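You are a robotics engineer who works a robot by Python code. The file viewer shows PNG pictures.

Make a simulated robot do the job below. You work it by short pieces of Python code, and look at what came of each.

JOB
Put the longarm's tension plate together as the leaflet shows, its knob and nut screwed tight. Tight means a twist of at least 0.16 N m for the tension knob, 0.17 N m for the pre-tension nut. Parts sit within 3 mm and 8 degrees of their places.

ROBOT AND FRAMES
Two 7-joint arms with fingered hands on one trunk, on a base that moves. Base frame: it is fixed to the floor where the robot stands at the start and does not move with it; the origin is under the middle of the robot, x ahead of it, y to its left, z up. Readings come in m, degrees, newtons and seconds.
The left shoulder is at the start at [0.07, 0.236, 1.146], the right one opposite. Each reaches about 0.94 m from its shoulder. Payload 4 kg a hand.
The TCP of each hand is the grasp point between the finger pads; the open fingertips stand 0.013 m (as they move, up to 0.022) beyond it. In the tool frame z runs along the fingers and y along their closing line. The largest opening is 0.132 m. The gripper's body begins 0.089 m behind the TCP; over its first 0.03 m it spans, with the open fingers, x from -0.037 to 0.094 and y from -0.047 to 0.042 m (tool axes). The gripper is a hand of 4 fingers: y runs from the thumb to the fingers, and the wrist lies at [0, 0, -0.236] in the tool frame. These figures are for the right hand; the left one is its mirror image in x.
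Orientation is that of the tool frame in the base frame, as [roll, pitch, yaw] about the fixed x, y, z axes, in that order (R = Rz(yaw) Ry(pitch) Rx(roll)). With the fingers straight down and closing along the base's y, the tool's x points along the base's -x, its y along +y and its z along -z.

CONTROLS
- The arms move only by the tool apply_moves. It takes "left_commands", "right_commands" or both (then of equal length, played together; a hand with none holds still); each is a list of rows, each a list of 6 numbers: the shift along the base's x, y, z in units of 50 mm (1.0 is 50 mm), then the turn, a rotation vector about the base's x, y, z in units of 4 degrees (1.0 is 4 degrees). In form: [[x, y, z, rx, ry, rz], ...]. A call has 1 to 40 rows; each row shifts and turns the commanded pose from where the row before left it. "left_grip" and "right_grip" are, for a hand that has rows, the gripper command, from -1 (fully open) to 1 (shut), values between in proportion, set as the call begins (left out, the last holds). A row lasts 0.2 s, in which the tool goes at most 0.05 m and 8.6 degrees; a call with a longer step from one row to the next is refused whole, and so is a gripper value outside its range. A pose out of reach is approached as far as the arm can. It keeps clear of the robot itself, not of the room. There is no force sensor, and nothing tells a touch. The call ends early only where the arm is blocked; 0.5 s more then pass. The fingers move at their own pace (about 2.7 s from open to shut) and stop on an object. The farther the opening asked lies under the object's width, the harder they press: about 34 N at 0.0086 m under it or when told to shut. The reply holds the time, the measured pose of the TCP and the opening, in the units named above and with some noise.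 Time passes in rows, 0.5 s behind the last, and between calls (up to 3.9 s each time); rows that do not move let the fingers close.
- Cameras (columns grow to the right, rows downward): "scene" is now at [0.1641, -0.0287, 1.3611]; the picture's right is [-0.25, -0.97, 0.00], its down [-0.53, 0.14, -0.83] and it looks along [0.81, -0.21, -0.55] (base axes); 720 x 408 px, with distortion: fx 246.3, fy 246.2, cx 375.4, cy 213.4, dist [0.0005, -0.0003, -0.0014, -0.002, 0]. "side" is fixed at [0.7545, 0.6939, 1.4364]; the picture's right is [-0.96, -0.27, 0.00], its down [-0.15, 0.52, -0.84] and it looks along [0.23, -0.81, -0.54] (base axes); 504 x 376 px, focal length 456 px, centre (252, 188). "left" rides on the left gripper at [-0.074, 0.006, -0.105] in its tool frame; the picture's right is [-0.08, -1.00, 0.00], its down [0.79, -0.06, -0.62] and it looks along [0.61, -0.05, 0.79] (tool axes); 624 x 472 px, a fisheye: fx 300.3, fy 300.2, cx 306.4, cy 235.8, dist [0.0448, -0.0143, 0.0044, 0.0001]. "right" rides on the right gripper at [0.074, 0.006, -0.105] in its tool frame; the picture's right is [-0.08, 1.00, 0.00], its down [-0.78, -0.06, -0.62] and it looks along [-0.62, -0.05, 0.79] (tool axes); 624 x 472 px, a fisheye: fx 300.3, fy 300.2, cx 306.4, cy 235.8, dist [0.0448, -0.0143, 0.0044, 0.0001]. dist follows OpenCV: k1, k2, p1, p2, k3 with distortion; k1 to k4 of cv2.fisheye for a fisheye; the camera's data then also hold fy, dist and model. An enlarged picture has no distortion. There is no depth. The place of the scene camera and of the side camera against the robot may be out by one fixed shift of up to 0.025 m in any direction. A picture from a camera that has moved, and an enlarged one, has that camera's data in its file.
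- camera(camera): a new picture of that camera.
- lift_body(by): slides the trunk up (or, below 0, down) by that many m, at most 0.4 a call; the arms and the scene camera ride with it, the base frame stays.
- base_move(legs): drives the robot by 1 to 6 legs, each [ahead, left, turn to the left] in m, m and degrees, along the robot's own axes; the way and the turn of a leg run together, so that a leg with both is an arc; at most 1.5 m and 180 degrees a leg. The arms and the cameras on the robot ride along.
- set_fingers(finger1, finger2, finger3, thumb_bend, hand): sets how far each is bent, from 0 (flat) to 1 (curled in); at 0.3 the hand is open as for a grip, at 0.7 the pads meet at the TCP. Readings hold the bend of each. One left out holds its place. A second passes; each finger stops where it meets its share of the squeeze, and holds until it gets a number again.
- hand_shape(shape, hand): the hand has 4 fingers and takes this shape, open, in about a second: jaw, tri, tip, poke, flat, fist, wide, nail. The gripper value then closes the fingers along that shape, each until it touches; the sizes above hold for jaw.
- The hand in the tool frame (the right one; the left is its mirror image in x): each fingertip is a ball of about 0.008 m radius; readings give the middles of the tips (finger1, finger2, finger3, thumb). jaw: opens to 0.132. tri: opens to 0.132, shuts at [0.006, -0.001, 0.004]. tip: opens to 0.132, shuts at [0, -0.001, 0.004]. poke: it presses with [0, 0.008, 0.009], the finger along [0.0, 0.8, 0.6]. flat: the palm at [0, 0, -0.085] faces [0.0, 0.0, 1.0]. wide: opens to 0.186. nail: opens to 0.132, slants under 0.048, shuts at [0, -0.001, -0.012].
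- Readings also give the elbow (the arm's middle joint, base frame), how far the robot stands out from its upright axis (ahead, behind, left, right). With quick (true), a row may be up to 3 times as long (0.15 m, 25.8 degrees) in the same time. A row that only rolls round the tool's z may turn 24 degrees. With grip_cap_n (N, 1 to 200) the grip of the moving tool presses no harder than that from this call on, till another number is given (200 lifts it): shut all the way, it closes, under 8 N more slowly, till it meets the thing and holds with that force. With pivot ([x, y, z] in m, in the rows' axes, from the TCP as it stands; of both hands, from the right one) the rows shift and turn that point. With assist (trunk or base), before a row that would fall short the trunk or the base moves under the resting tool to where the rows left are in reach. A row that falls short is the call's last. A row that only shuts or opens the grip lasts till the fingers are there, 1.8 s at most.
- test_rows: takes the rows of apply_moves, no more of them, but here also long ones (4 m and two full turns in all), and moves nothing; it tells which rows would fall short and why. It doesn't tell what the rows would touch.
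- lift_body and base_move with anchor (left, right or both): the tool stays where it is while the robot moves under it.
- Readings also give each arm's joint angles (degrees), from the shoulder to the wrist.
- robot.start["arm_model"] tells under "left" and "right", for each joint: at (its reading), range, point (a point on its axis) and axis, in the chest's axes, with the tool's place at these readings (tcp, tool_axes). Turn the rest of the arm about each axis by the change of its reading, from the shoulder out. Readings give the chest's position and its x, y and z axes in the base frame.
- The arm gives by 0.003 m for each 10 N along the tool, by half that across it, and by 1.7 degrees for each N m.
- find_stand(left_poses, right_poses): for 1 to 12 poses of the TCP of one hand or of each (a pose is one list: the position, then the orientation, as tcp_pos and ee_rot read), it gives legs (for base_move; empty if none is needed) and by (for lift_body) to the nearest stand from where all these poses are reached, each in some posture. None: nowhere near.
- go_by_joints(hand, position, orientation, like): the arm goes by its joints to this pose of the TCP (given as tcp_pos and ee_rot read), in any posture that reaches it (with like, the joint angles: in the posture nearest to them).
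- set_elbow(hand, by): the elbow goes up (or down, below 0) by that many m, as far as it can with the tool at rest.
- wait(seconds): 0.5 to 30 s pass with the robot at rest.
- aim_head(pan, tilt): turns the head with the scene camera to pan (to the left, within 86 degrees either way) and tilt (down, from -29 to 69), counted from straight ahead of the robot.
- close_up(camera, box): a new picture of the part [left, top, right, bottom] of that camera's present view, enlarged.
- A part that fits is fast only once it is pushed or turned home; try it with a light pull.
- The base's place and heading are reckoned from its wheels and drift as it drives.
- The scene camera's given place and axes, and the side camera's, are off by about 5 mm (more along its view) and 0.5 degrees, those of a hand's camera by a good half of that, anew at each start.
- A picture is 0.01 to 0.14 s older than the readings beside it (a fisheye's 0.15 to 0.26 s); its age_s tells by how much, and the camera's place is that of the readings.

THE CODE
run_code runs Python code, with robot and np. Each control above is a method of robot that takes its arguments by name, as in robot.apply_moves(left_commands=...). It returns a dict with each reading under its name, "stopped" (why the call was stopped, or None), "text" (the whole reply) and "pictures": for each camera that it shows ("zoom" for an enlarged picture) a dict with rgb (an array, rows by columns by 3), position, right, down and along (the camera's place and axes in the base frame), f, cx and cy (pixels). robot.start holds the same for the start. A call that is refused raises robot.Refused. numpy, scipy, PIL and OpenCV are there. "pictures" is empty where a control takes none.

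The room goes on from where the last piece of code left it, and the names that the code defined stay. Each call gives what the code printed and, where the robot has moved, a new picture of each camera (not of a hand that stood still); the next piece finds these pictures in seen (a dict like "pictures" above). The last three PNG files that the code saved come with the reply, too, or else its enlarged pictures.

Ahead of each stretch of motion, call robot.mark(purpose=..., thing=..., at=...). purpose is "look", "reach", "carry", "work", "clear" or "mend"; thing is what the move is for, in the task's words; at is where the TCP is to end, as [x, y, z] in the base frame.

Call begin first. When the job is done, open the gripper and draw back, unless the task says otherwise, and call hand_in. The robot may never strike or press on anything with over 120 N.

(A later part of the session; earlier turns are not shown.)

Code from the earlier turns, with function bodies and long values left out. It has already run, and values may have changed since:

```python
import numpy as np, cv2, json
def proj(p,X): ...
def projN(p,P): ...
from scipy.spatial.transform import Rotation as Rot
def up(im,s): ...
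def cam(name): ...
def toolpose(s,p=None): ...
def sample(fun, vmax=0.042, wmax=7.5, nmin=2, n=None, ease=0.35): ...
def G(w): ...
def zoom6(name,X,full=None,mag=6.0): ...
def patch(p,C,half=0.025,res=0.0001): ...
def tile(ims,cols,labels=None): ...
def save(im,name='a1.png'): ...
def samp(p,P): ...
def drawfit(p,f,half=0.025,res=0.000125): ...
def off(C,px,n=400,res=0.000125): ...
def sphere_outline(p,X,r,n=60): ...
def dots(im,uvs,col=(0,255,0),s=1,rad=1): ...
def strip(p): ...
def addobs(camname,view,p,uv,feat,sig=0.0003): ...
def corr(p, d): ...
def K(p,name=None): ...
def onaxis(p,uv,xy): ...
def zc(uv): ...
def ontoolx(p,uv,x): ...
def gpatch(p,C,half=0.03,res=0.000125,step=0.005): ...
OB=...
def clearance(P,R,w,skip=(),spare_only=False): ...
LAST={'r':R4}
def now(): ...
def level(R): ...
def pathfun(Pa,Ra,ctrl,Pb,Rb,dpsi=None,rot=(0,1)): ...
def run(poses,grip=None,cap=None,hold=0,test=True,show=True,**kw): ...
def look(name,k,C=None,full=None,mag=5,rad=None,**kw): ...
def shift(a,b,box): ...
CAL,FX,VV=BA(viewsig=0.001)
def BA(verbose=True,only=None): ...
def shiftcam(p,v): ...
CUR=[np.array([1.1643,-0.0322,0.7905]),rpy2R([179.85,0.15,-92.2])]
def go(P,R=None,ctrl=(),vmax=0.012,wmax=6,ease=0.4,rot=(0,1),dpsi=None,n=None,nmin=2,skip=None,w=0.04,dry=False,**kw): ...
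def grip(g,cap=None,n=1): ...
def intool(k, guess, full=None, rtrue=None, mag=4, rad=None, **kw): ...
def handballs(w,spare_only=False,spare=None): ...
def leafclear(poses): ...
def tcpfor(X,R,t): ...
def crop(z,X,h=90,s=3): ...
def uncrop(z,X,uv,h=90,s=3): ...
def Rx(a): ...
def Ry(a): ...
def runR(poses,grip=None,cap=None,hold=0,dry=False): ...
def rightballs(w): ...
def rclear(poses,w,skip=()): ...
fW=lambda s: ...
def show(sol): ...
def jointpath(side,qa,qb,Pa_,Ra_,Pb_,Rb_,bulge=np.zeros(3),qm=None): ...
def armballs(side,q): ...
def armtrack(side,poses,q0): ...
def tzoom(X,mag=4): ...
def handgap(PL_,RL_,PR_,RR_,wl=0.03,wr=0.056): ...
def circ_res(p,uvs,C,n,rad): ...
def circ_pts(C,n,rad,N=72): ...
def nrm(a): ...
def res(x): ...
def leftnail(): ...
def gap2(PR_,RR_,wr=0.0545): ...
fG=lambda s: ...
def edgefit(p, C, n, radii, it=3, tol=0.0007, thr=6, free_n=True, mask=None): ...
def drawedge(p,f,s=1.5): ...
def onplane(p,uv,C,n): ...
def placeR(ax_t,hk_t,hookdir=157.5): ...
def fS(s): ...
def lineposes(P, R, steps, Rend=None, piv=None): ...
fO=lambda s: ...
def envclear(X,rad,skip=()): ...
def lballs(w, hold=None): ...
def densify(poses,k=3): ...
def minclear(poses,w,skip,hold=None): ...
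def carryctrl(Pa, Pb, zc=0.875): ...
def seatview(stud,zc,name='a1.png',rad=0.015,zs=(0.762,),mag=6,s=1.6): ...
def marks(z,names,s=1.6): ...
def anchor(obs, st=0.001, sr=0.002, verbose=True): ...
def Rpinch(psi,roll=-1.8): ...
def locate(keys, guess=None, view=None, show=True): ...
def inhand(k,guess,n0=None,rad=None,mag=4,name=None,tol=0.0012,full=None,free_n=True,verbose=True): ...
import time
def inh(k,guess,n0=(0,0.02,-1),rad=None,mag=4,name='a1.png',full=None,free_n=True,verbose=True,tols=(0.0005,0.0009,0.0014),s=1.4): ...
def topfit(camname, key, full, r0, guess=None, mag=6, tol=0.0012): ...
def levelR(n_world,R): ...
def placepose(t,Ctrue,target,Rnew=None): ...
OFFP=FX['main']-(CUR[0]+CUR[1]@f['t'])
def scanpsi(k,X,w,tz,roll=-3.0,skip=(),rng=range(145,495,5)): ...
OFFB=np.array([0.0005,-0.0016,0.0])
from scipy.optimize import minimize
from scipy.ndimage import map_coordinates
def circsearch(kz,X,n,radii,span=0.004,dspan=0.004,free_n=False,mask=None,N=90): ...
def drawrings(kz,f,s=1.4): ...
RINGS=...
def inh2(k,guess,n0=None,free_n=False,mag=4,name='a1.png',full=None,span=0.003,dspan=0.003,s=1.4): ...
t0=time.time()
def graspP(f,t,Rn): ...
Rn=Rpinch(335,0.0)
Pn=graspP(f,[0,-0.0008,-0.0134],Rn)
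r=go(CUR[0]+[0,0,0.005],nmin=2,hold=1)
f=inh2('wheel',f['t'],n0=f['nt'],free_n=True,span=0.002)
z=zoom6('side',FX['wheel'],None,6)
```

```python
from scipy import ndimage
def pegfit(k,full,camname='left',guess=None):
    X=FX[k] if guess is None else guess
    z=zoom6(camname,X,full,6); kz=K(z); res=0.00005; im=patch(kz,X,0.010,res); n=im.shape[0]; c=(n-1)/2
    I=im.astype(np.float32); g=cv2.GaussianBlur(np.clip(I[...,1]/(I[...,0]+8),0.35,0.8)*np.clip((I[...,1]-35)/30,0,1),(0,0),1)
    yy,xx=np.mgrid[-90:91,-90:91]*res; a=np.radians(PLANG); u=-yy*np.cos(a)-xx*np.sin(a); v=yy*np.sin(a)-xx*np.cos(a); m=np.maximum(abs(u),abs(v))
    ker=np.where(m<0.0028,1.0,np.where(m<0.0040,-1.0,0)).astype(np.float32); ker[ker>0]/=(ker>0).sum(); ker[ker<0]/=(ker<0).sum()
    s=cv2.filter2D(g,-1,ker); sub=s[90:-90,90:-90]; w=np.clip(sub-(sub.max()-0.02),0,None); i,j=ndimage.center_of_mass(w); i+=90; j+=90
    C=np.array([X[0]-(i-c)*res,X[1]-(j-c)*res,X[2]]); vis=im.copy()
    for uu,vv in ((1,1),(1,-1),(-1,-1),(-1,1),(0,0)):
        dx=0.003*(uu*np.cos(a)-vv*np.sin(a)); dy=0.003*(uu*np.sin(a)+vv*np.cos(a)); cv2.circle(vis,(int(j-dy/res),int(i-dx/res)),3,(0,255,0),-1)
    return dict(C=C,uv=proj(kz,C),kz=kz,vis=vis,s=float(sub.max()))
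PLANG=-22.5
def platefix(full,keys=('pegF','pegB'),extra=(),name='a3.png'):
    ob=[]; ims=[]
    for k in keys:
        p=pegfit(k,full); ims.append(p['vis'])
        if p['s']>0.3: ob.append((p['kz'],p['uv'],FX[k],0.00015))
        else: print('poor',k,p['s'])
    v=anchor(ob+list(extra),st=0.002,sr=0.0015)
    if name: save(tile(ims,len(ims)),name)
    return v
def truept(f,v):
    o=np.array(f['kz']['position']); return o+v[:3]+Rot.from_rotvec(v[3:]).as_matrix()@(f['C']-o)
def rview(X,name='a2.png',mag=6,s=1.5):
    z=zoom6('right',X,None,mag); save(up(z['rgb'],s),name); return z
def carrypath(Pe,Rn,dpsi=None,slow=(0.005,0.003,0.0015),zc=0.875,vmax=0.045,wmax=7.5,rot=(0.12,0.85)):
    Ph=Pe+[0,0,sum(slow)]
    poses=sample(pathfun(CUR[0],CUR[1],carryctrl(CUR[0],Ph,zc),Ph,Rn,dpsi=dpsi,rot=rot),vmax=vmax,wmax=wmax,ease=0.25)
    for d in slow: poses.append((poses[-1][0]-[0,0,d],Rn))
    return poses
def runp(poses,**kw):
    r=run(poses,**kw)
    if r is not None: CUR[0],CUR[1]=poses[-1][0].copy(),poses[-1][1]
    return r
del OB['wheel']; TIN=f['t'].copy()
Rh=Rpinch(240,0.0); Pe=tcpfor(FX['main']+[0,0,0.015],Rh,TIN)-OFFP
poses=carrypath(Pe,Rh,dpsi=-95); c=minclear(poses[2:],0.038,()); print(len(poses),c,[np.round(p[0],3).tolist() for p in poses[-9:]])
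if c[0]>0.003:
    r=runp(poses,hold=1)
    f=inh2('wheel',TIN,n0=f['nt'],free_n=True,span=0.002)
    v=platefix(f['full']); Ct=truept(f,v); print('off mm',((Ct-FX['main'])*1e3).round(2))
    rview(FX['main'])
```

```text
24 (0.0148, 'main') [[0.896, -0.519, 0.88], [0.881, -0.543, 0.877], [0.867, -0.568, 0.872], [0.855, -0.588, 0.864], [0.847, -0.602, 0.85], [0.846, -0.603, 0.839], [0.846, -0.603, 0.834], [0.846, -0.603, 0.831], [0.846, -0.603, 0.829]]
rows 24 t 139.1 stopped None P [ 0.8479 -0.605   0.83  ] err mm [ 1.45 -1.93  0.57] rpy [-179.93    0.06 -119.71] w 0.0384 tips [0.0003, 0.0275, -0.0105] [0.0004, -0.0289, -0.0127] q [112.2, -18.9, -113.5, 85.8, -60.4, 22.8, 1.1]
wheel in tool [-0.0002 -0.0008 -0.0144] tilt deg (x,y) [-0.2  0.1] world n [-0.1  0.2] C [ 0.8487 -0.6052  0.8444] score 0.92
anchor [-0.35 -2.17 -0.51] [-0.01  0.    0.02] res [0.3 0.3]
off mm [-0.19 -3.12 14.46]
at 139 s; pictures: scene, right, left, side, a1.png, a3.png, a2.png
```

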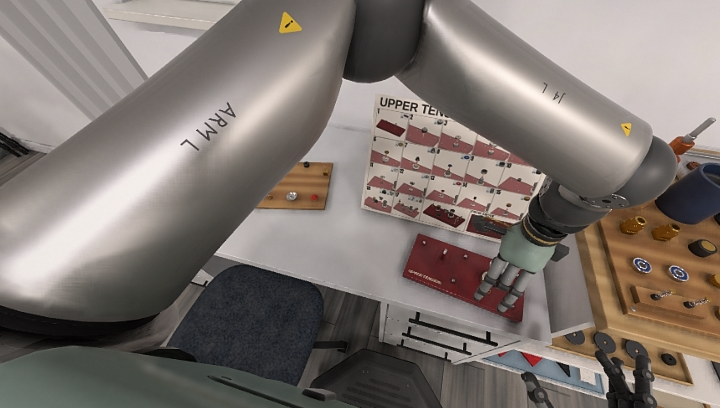

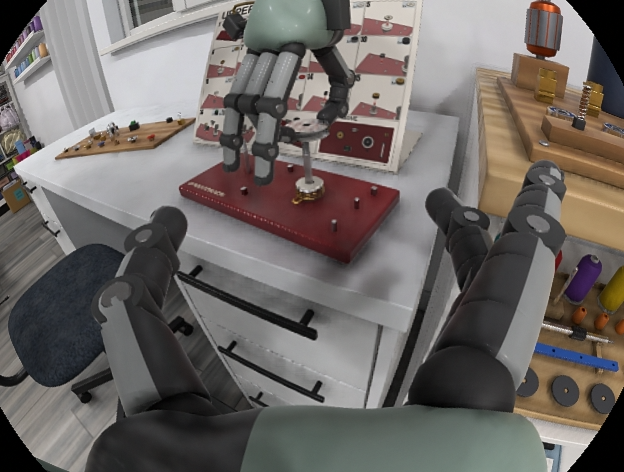

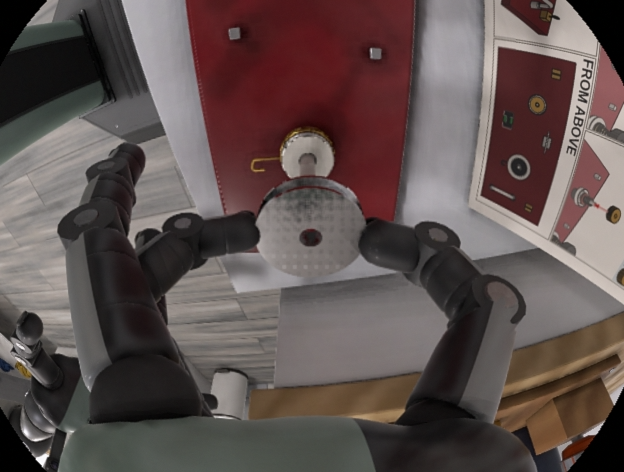

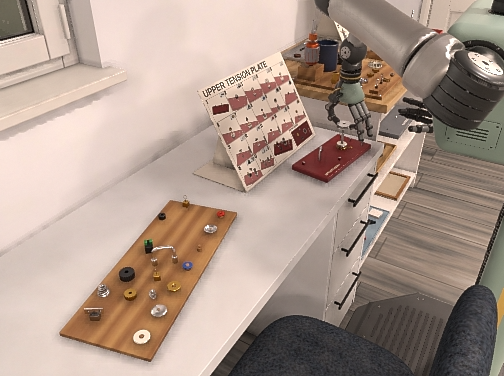

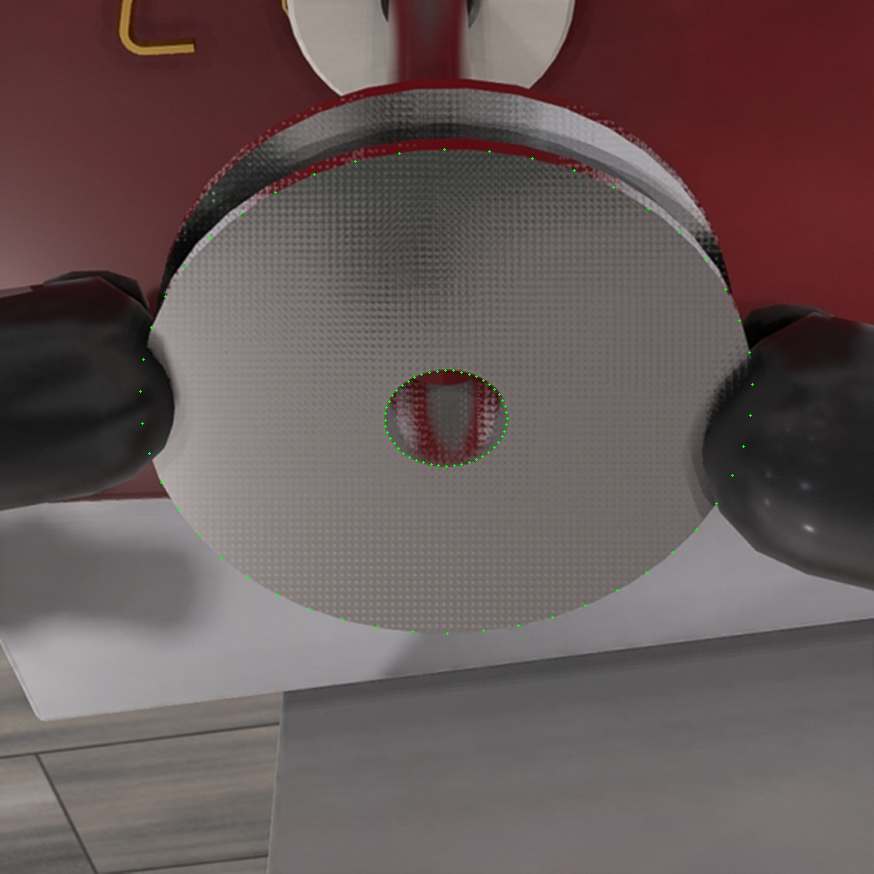

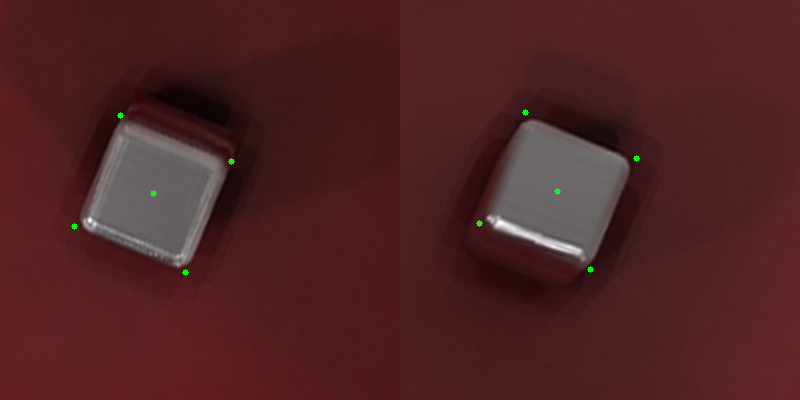

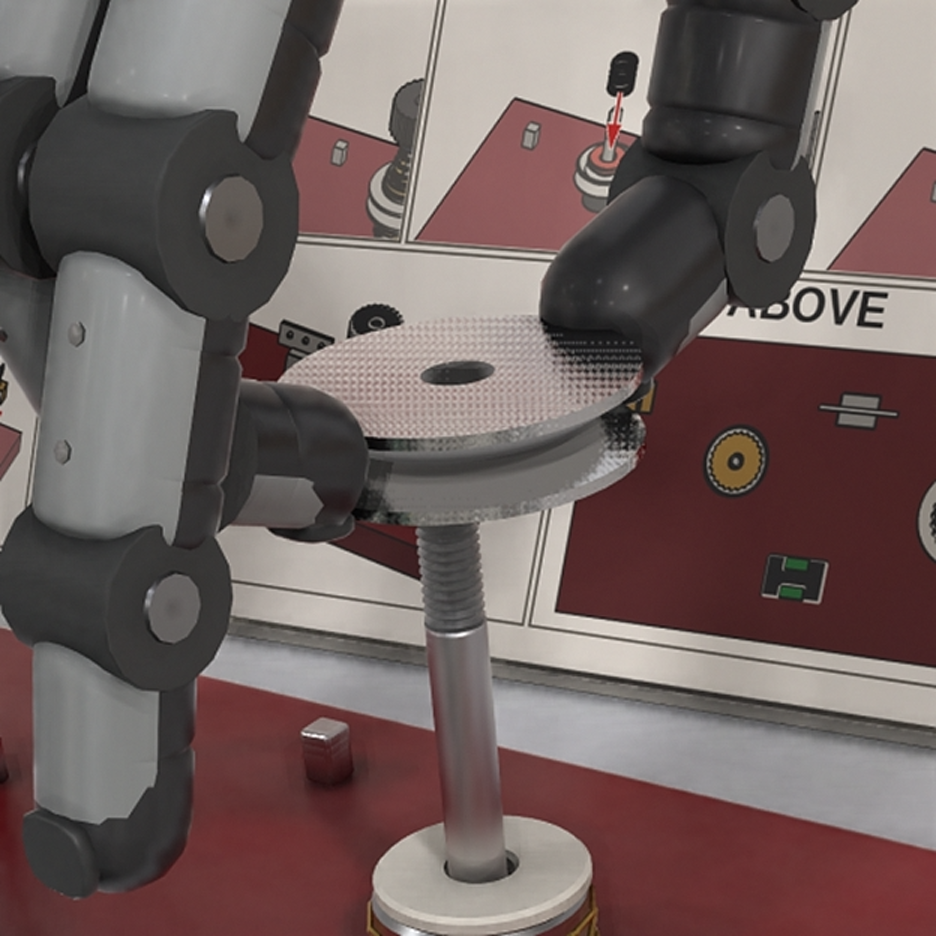

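```python
def offs(k,stud='main',keys=('pegF','pegB'),name='a1.png',free_n=True,span=0.0015):
    global f,TIN
    f=inh2(k,TIN,n0=f['nt'],free_n=free_n,span=span,name=name); TIN=f['t'].copy()
    v=platefix(f['full'],keys,name=None); Ct=truept(f,v); d=Ct-FX[stud]
    print('off mm',(d*1e3).round(2),'OFF',((Ct-CUR[0]-CUR[1]@TIN)*1e3).round(2),'read-cmd',((np.array(LAST['r']['left_tcp_pos'])-CUR[0])*1e3).round(1))
    return d
print('read-cmd',(np.array(LAST['r']['left_tcp_pos'])-CUR[0])*1e3)
r=go(CUR[0]+[0.0001,0.0016,-0.0022],nmin=2,hold=1)
d=offs('wheel'); z=rview(FX['main'])
```

```text
read-cmd [ 0.6522 -2.0134  0.04  ]
rows 3 t 139.9 stopped None P [ 0.8484 -0.6023  0.8277] err mm [ 1.88 -0.84  0.47] rpy [-179.9    -0.01 -119.76] w 0.0384 tips [0.0003, 0.0275, -0.0105] [0.0004, -0.0289, -0.0127] q [112.0, -18.7, -113.6, 86.2, -60.3, 22.4, 1.2]
wheel in tool [-0.0003 -0.0008 -0.0145] tilt deg (x,y) [-0.1  0.1] world n [-0.1  0.2] C [ 0.8492 -0.6025  0.8422] score 0.96
anchor [-1.19 -1.51 -0.28] [-0.01  0.01  0.02] res [0.4 0.3]
off mm [-0.46  0.31 12.48] OFF [ 0.69 -2.36  0.2 ] read-cmd [ 0.6 -1.9  0.8]
at 140 s; pictures: scene, side, a1.png, a2.png
```

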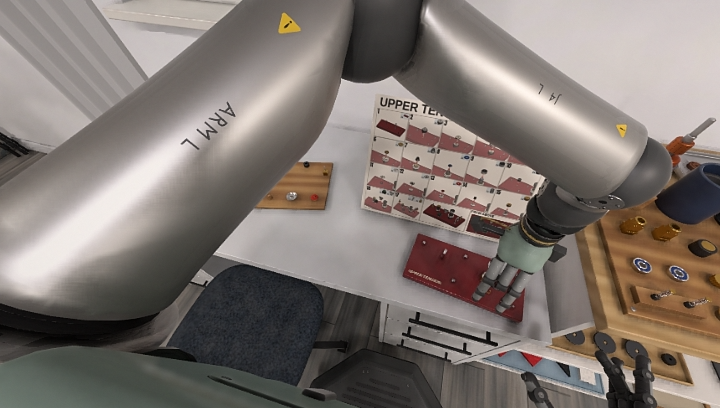

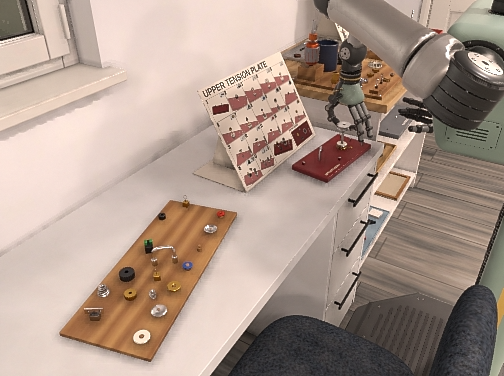

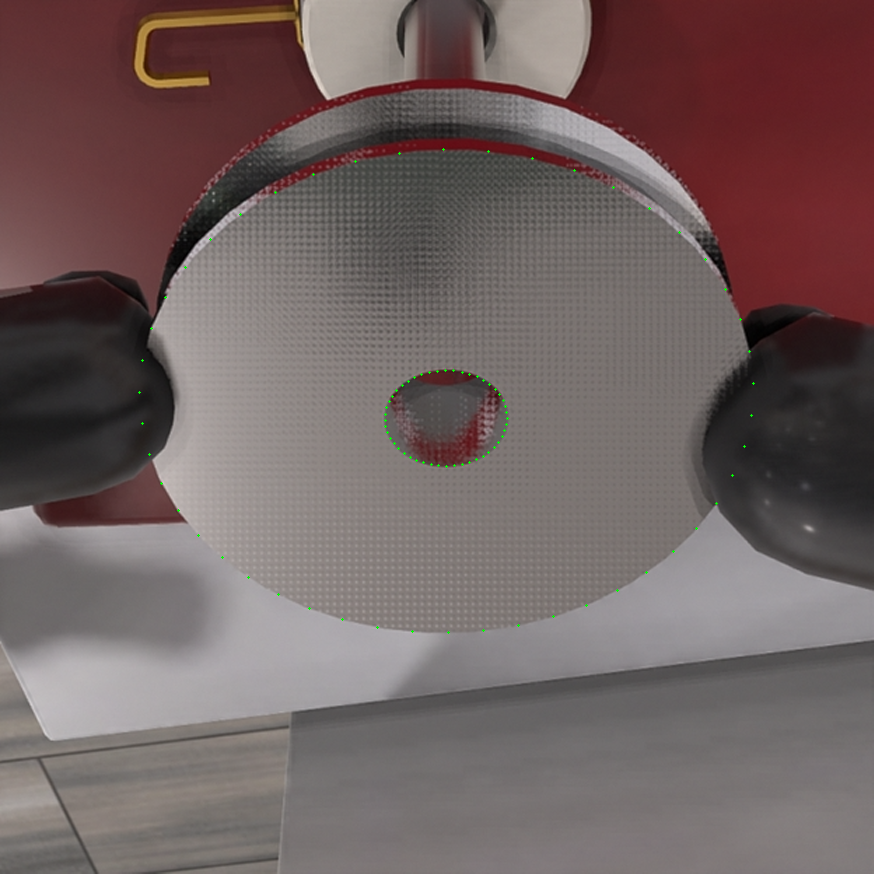

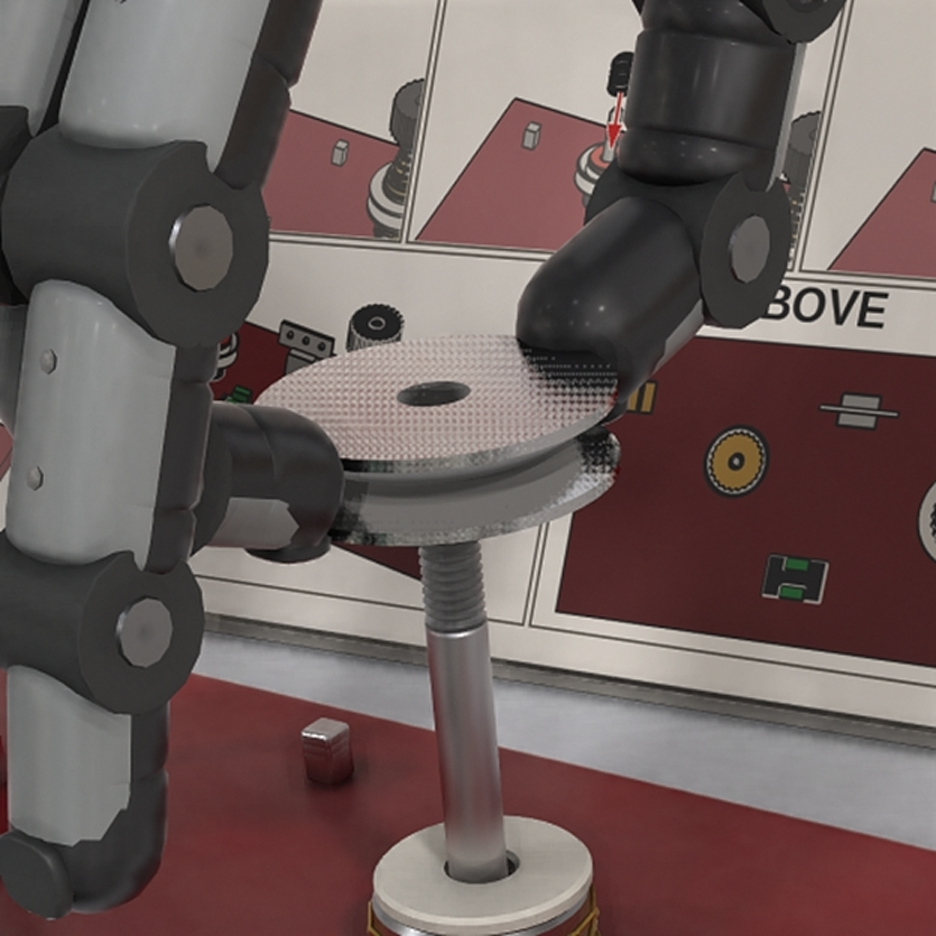

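```python
P0=CUR[0].copy(); dd=np.array([0.0003,-0.0007,0])
r=runp([(P0,CUR[1])]+[(P0+dd+[0,0,-z_],CUR[1]) for z_ in (0.0012,0.003,0.005,0.007)])
d=offs('wheel'); z=rview(FX['main'])
```

```text
rows 4 t 141.0 stopped None P [ 0.8488 -0.6029  0.8207] err mm [ 1.93 -0.73  0.49] rpy [-179.79    0.06 -119.75] w 0.0384 tips [0.0003, 0.0275, -0.0105] [0.0004, -0.0289, -0.0127] q [111.2, -18.9, -114.2, 85.9, -59.9, 21.9, 1.1]
wheel in tool [-0.0002 -0.0008 -0.0144] tilt deg (x,y) [-0.2  0. ] world n [-0.2  0.2] C [ 0.8495 -0.6031  0.8351] score 0.98
anchor [-0.46 -0.52  0.5 ] [-0.    0.    0.03] res [0.5 0.5]
off mm [0.56 0.63 6.15] OFF [ 1.45 -1.25  0.99] read-cmd [ 2.8 -1.8  1.4]
at 141 s; pictures: scene, left, side, a1.png, a2.png
```

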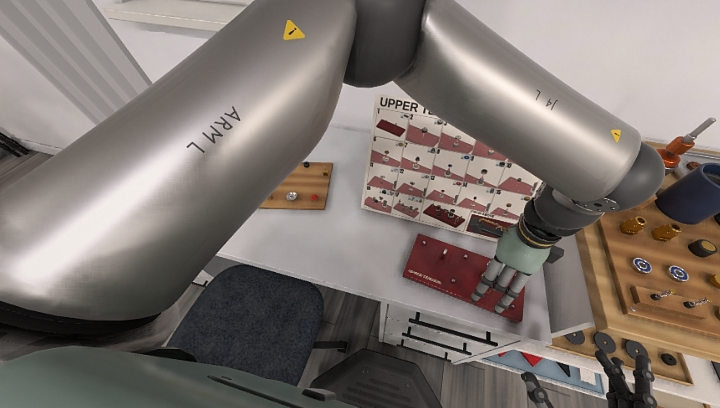

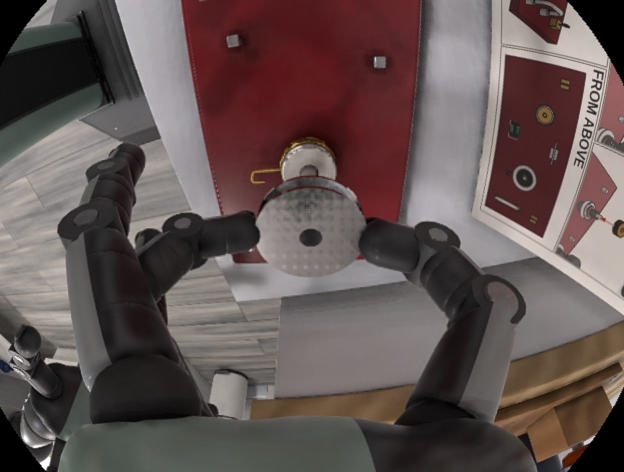

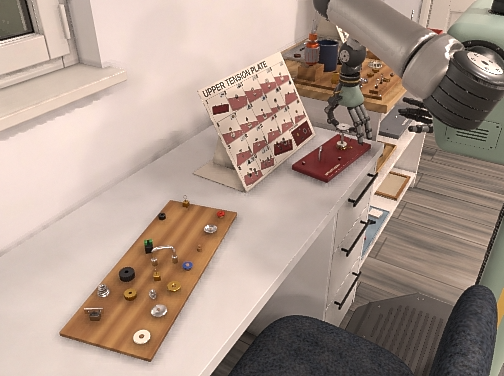

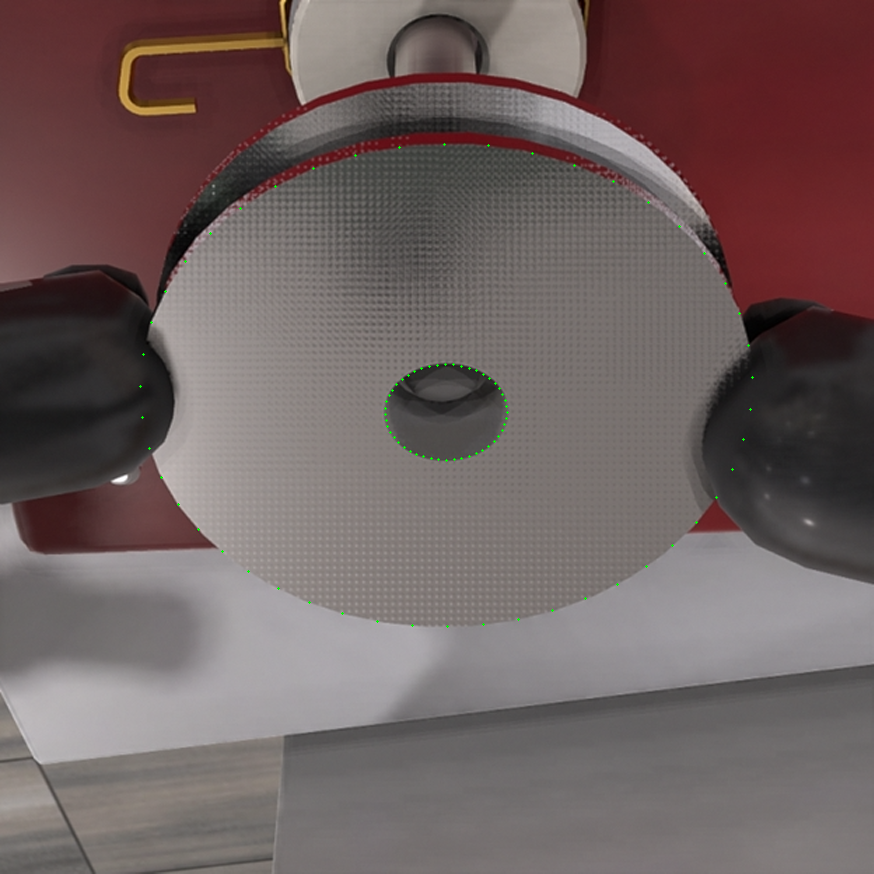

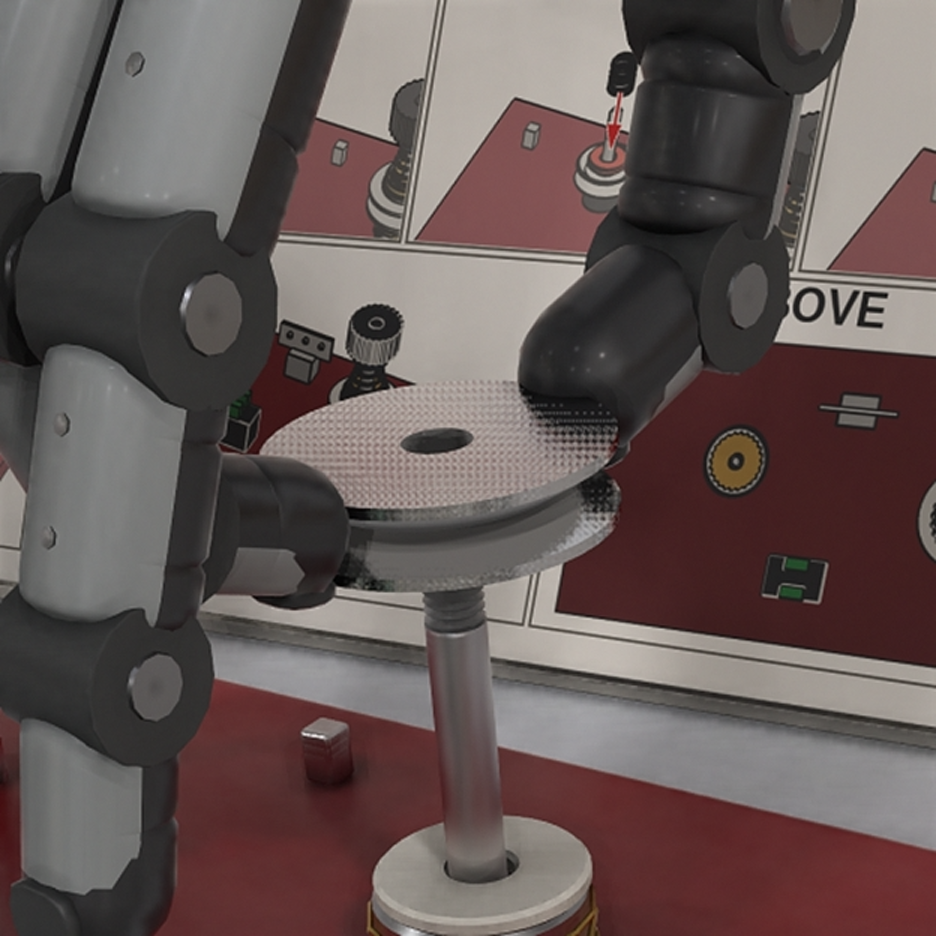

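```python
OFFP=np.array([0.0013,-0.0012,0.0005])
Pn=CUR[0]+[-0.0005,-0.0005,0]; Pn[2]=0.7782+0.010+0.004-0.0145-0.0005
hook=OB['main'][2]; OB['hook']=[hook]; OB['main']=OB['main'][:2]
r=go(Pn,ctrl=[np.r_[Pn[:2],CUR[0][2]-0.002]],vmax=0.009,skip=('main',),w=0.038)
if r:
    f=inh2('wheel',TIN,n0=f['nt'],free_n=True,span=0.0015)
    k_=seatview('main',0.79,'a2.png',zs=(0.7882,),rad=0.022)
```

```text
clear (0.0037, 'hook')
rows 7 t 142.8 stopped None P [ 0.8495 -0.6028  0.778 ] err mm [ 3.14 -0.15  0.75] rpy [-179.75    0.06 -119.8 ] w 0.0384 tips [0.0003, 0.0275, -0.0105] [0.0004, -0.0289, -0.0127] q [104.2, -19.8, -115.5, 83.0, -61.2, 16.5, -1.3]
wheel in tool [-0.0002 -0.0008 -0.0143] tilt deg (x,y) [-0.2  0.1] world n [-0.2  0.3] C [ 0.8502 -0.6031  0.7923] score 0.85
at 143 s; pictures: scene, left, side, a1.png, a2.png
```

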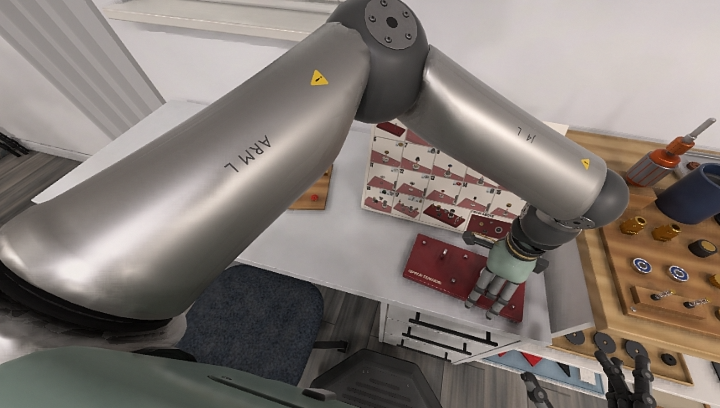

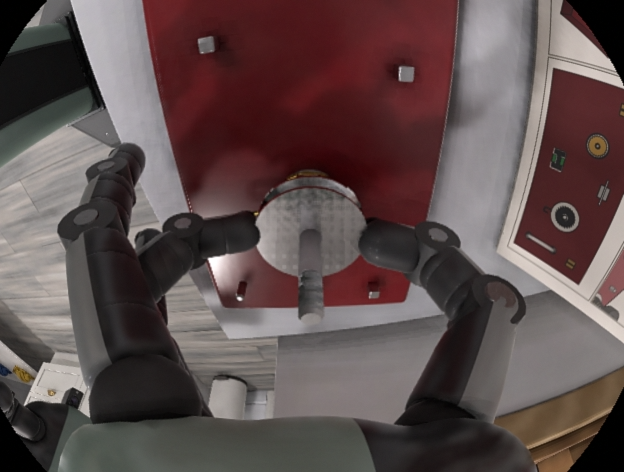

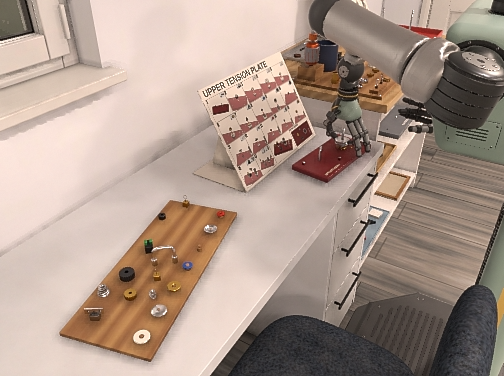

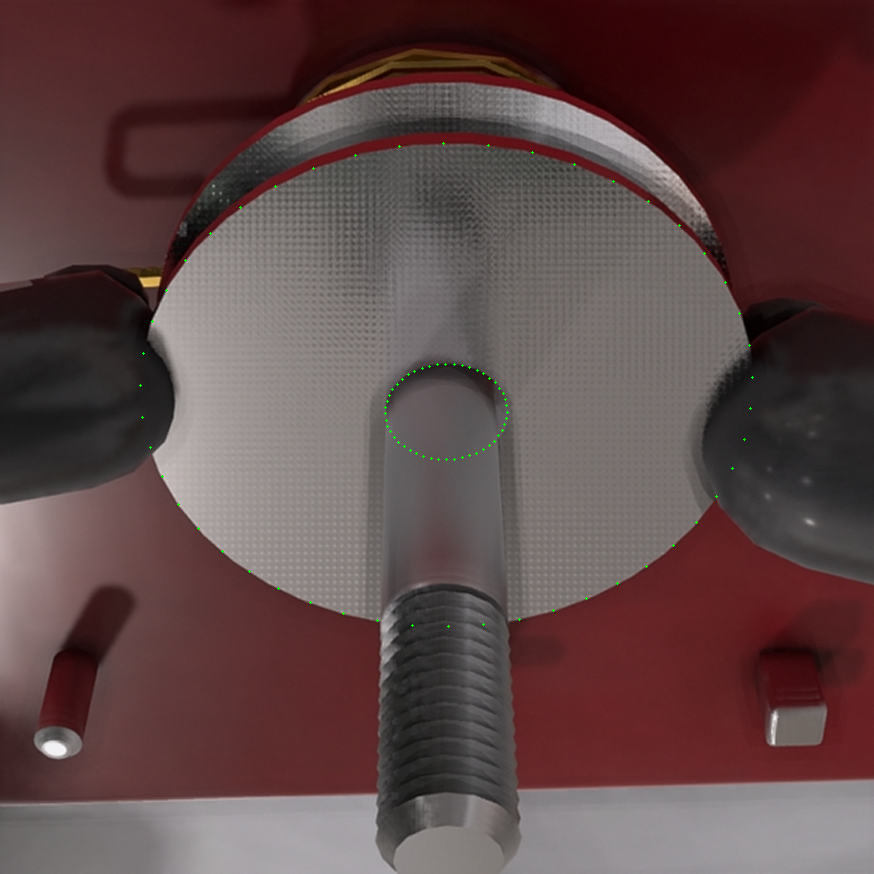

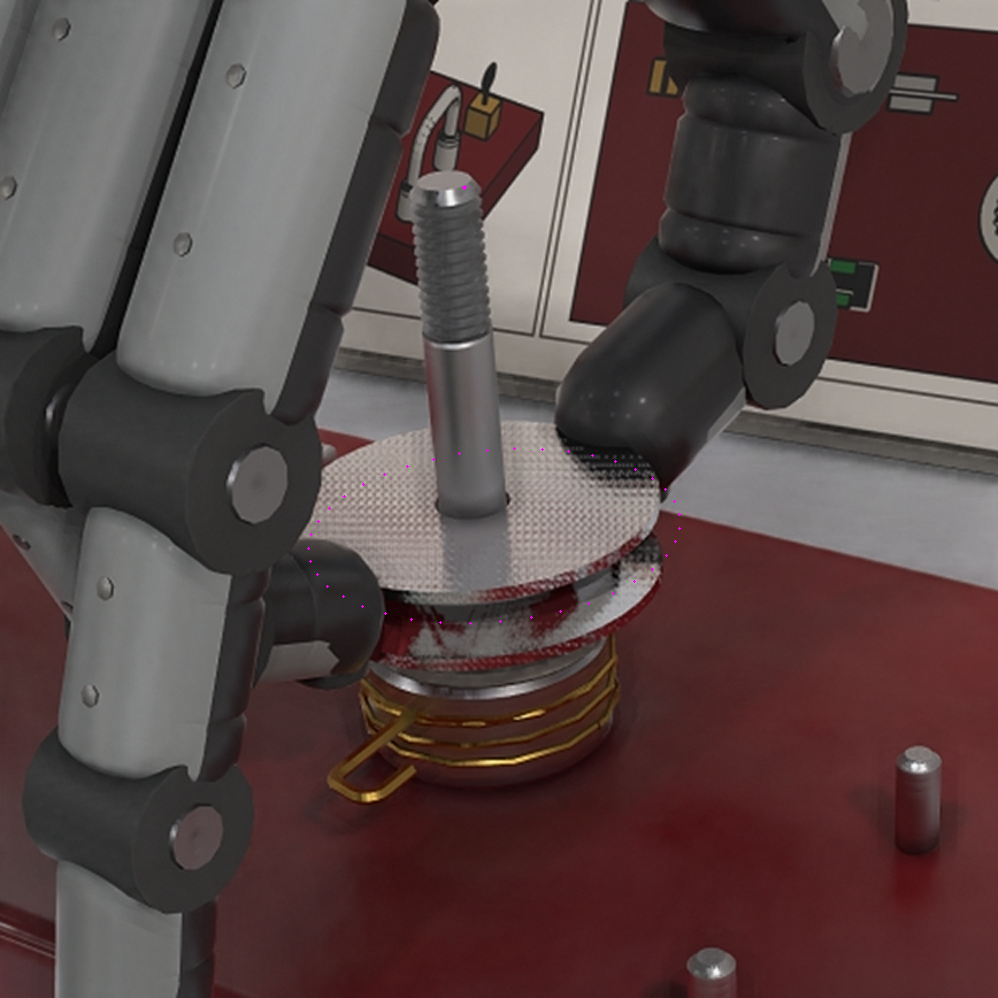

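```python
robot.mark(purpose='clear',thing='tension wheel',at=[float(x) for x in CUR[0]])
r=grip(G(0.047))
k_=seatview('main',0.79,'a2.png',zs=(0.7882,),rad=0.022)
OB['main']=[OB['main'][0],(FX['main'][0],FX['main'][1],0.022,0.7882)]
scanpsi('felt1',FX['felt1'],0.038,-0.0142)
scanpsi('gold',FX['gold'],0.036,-0.0142)
scanpsi('blue',FX['blue'],0.030,-0.0142)
scanpsi('red',FX['red'],0.028,-0.0142)
scanpsi('dome',[1.104,0.164,0.760],0.038,-0.0142)
scanpsi('dish',[1.097,-0.1006,0.760],0.038,-0.0142)
```

```text
t 144.3 stopped None w 0.0479 tips [0.0004, 0.0302, -0.0111] [0.0001, -0.0324, -0.0133] [0.8475, -0.6041, 0.7789] [-179.8, 0.0, -119.7]
felt1 145:11 150:7 155:3 205:2 210:7 215:11 220:15 225:19 230:24 235:28 240:30 245:27 250:25 255:24 260:25 265:27 270:30 275:34 280:38 285:40 290:37 295:35 300:31 305:27 310:22 315:18 320:12 325:8 330:4 400:3 440:4 465:6 470:15 475:23 480:30 485:28 490:24
gold 205:2 210:6 215:7 220:5 280:5
blue 205:2 210:6 215:6 220:3 290:3 295:6 330:4 335:4 380:4 385:8 390:9 395:7 400:4
red 145:6 210:4 215:9 220:14 225:19 230:23 235:28 240:33 245:31 250:29 255:27 260:27 265:28 270:30 275:33 280:36 285:38 290:36 295:34 300:30 305:26 310:22 315:19 320:15 325:11 330:7 335:4 380:3 385:6 390:10 395:14 400:17 405:17 410:10 440:3 465:6 470:14 475:21 480:23 485:24 490:20
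dome 145:6 150:3 265:4 270:6 275:10 280:14 285:18 290:22 295:26 300:30 305:26 310:21 315:17 320:11 325:7 330:3 470:5 475:4
dish 145:7 150:4 155:7 160:3 200:5 205:9 210:13 215:17 220:22 225:26 230:30 235:34 240:37 245:40 250:42 255:45 260:47 265:49 270:51 275:49 280:47 285:44 290:42 295:40 300:35 305:30 310:25 315:21 320:16 325:11 330:7 335:4 340:2 375:2 380:3 385:5 390:9 395:10 400:10 405:14 410:19 415:13 420:10 425:10 430:14 435:17 440:22 445:21 450:16 455:15 460:17 465:22 470:25 475:23 480:23 485:26 490:28
at 144 s; pictures: scene, left, side, a2.png
```

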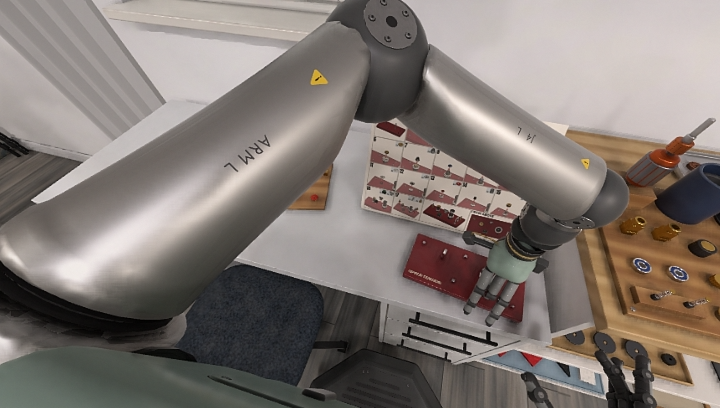

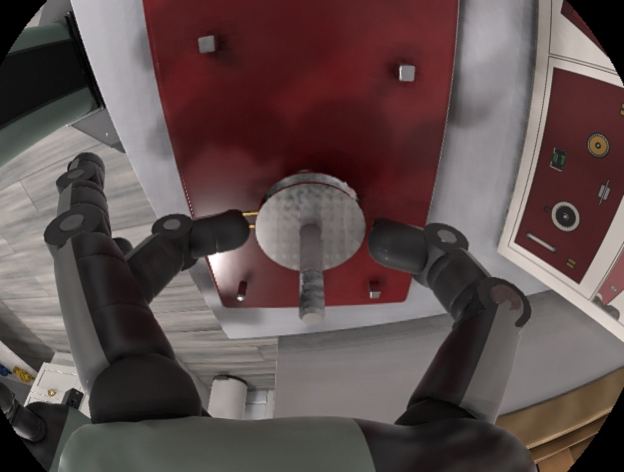

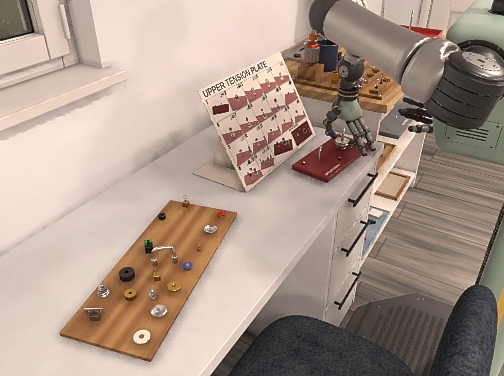

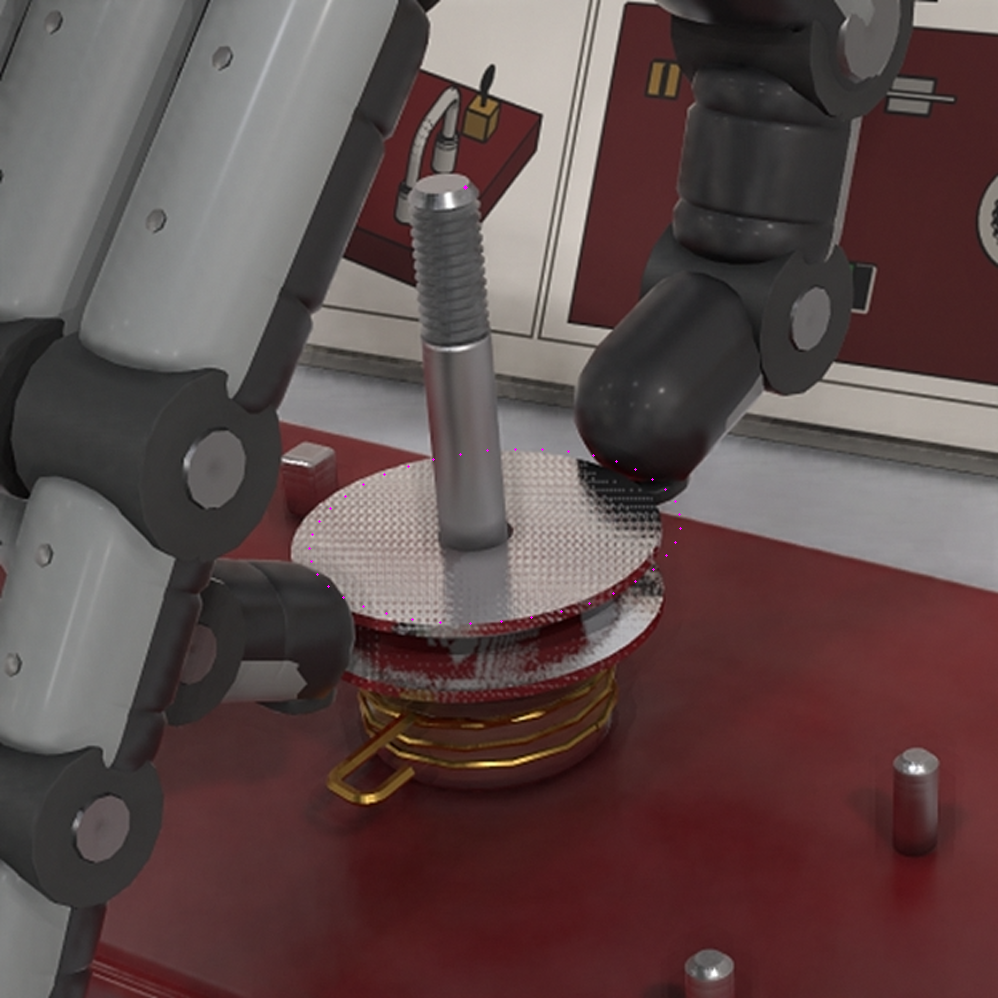

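```python
def reachpath(Ph,Rn,dpsi=None,vmax=0.046,wmax=8,rot=(0.2,0.9),zup=0.86,slow=()):
    Pq=Ph+[0,0,sum(slow)]
    ctrl=[np.r_[CUR[0][:2],zup],np.r_[CUR[0][:2],zup]]+carryctrl(Pq,CUR[0])[::-1]
    poses=sample(pathfun(CUR[0],CUR[1],ctrl,Pq,Rn,dpsi=dpsi,rot=rot),vmax=vmax,wmax=wmax,ease=0.28)
    for d in slow: poses.append((poses[-1][0]-[0,0,d],Rn))
    return poses
TW=np.array([0,-0.002,-0.0132])
Rw=Rpinch(255,-3.8); Pg=tcpfor(FX['felt1'],Rw,TW)-OFFB; Ph=Pg+[0,0,0.016]
poses=reachpath(Ph,Rw,slow=(0.005,0.002)); c=minclear(poses[2:],0.047,('felt1',)); print(len(poses),c,[np.round(p[0],4).tolist() for p in poses[:4]])
robot.mark(purpose='reach',thing='second felt washer',at=[float(x) for x in Pg])
if c[0]>0.003:
    r=runp(poses,hold=1)
    if r: f=inh2('felt1',[0,-0.002,0.003])
```

```text
27 (0.0148, 'pin_felt1') [[0.8463, -0.6027, 0.7772], [0.8463, -0.6027, 0.7901], [0.8464, -0.6027, 0.8158], [0.8479, -0.596, 0.853]]
rows 27 t 150.5 stopped None P [1.1005 0.231  0.7624] err mm [-0.08 -1.05 -0.55] rpy [ 176.38   -0.06 -105.18] w 0.0483 tips [0.0004, 0.0302, -0.0111] [0.0001, -0.0324, -0.0133] q [99.7, 64.9, -130.6, 48.4, -71.5, 22.8, -105.6]
felt1 in tool [ 0.0027 -0.0036 -0.0002] tilt deg (x,y) [0.1 3.6] world n [0. 0.] C [1.1032 0.2275 0.7624] score 1.18
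at 151 s; pictures: scene, right, left, side, a1.png
```

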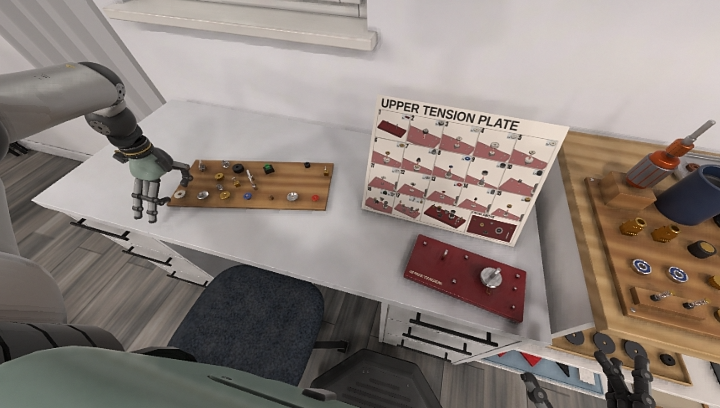

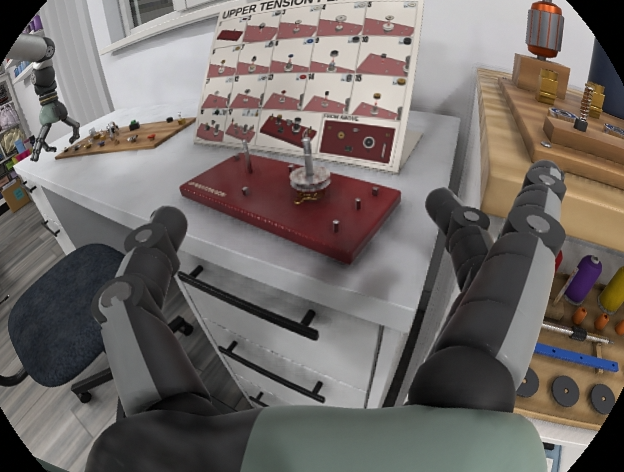

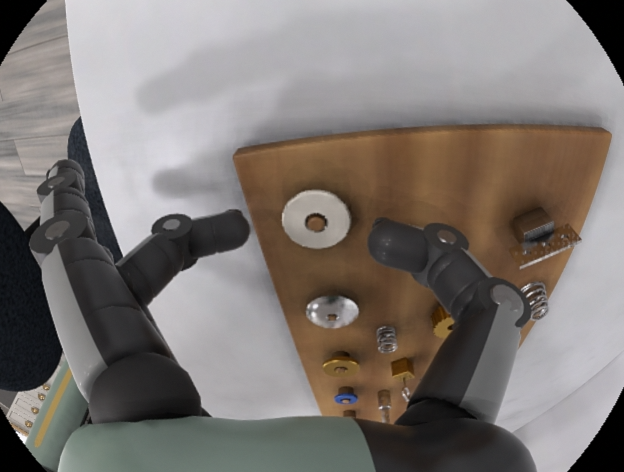

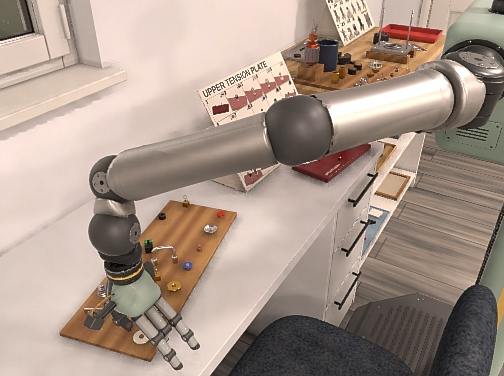

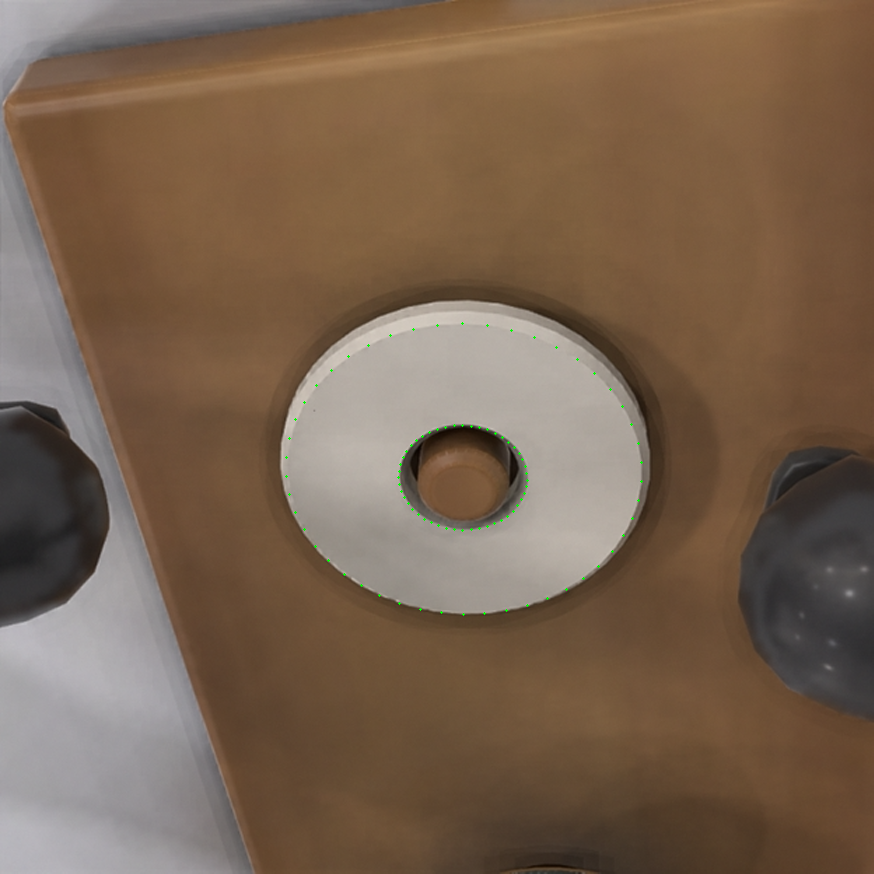

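```python
f=inh2('felt1',f['t'],full=f['full'],span=0.001,name=None)
Pn=Pg+[0,0,0.0035]; Pn[:2]=0.7*Pg[:2]+0.3*graspP(f,TW,Rw)[:2]
r=go(Pn,vmax=0.005,grip=G(0.038),hold=1)
f=inh2('felt1',TW+[0,0,0.002],span=0.002); print(graspP(f,TW,Rw)-CUR[0], graspP(f,TW,Rw)-Pg)
```

```text
felt1 in tool [ 0.0029 -0.0036  0.0001] tilt deg (x,y) [0.1 3.6] world n [0. 0.] C [1.1032 0.2273 0.7621] score 1.16
rows 6 t 151.9 stopped None P [1.102  0.2321 0.7509] err mm [1.4  0.86 0.47] rpy [ 176.34   -0.01 -105.16] w 0.0375 tips [-0.0004, 0.0275, -0.0112] [0.0006, -0.0288, -0.0119] q [95.6, 64.7, -126.1, 46.7, -71.6, 21.5, -106.6]
felt1 in tool [ 0.0004 -0.0021 -0.0105] tilt deg (x,y) [0.  3.7] world n [0. 0.] C [1.1045 0.2309 0.7613] score 1.19
[-0.0002 -0.0004 -0.0027] [-0.0002 -0.0013  0.0008]
at 152 s; pictures: scene, left, side, a1.png
```

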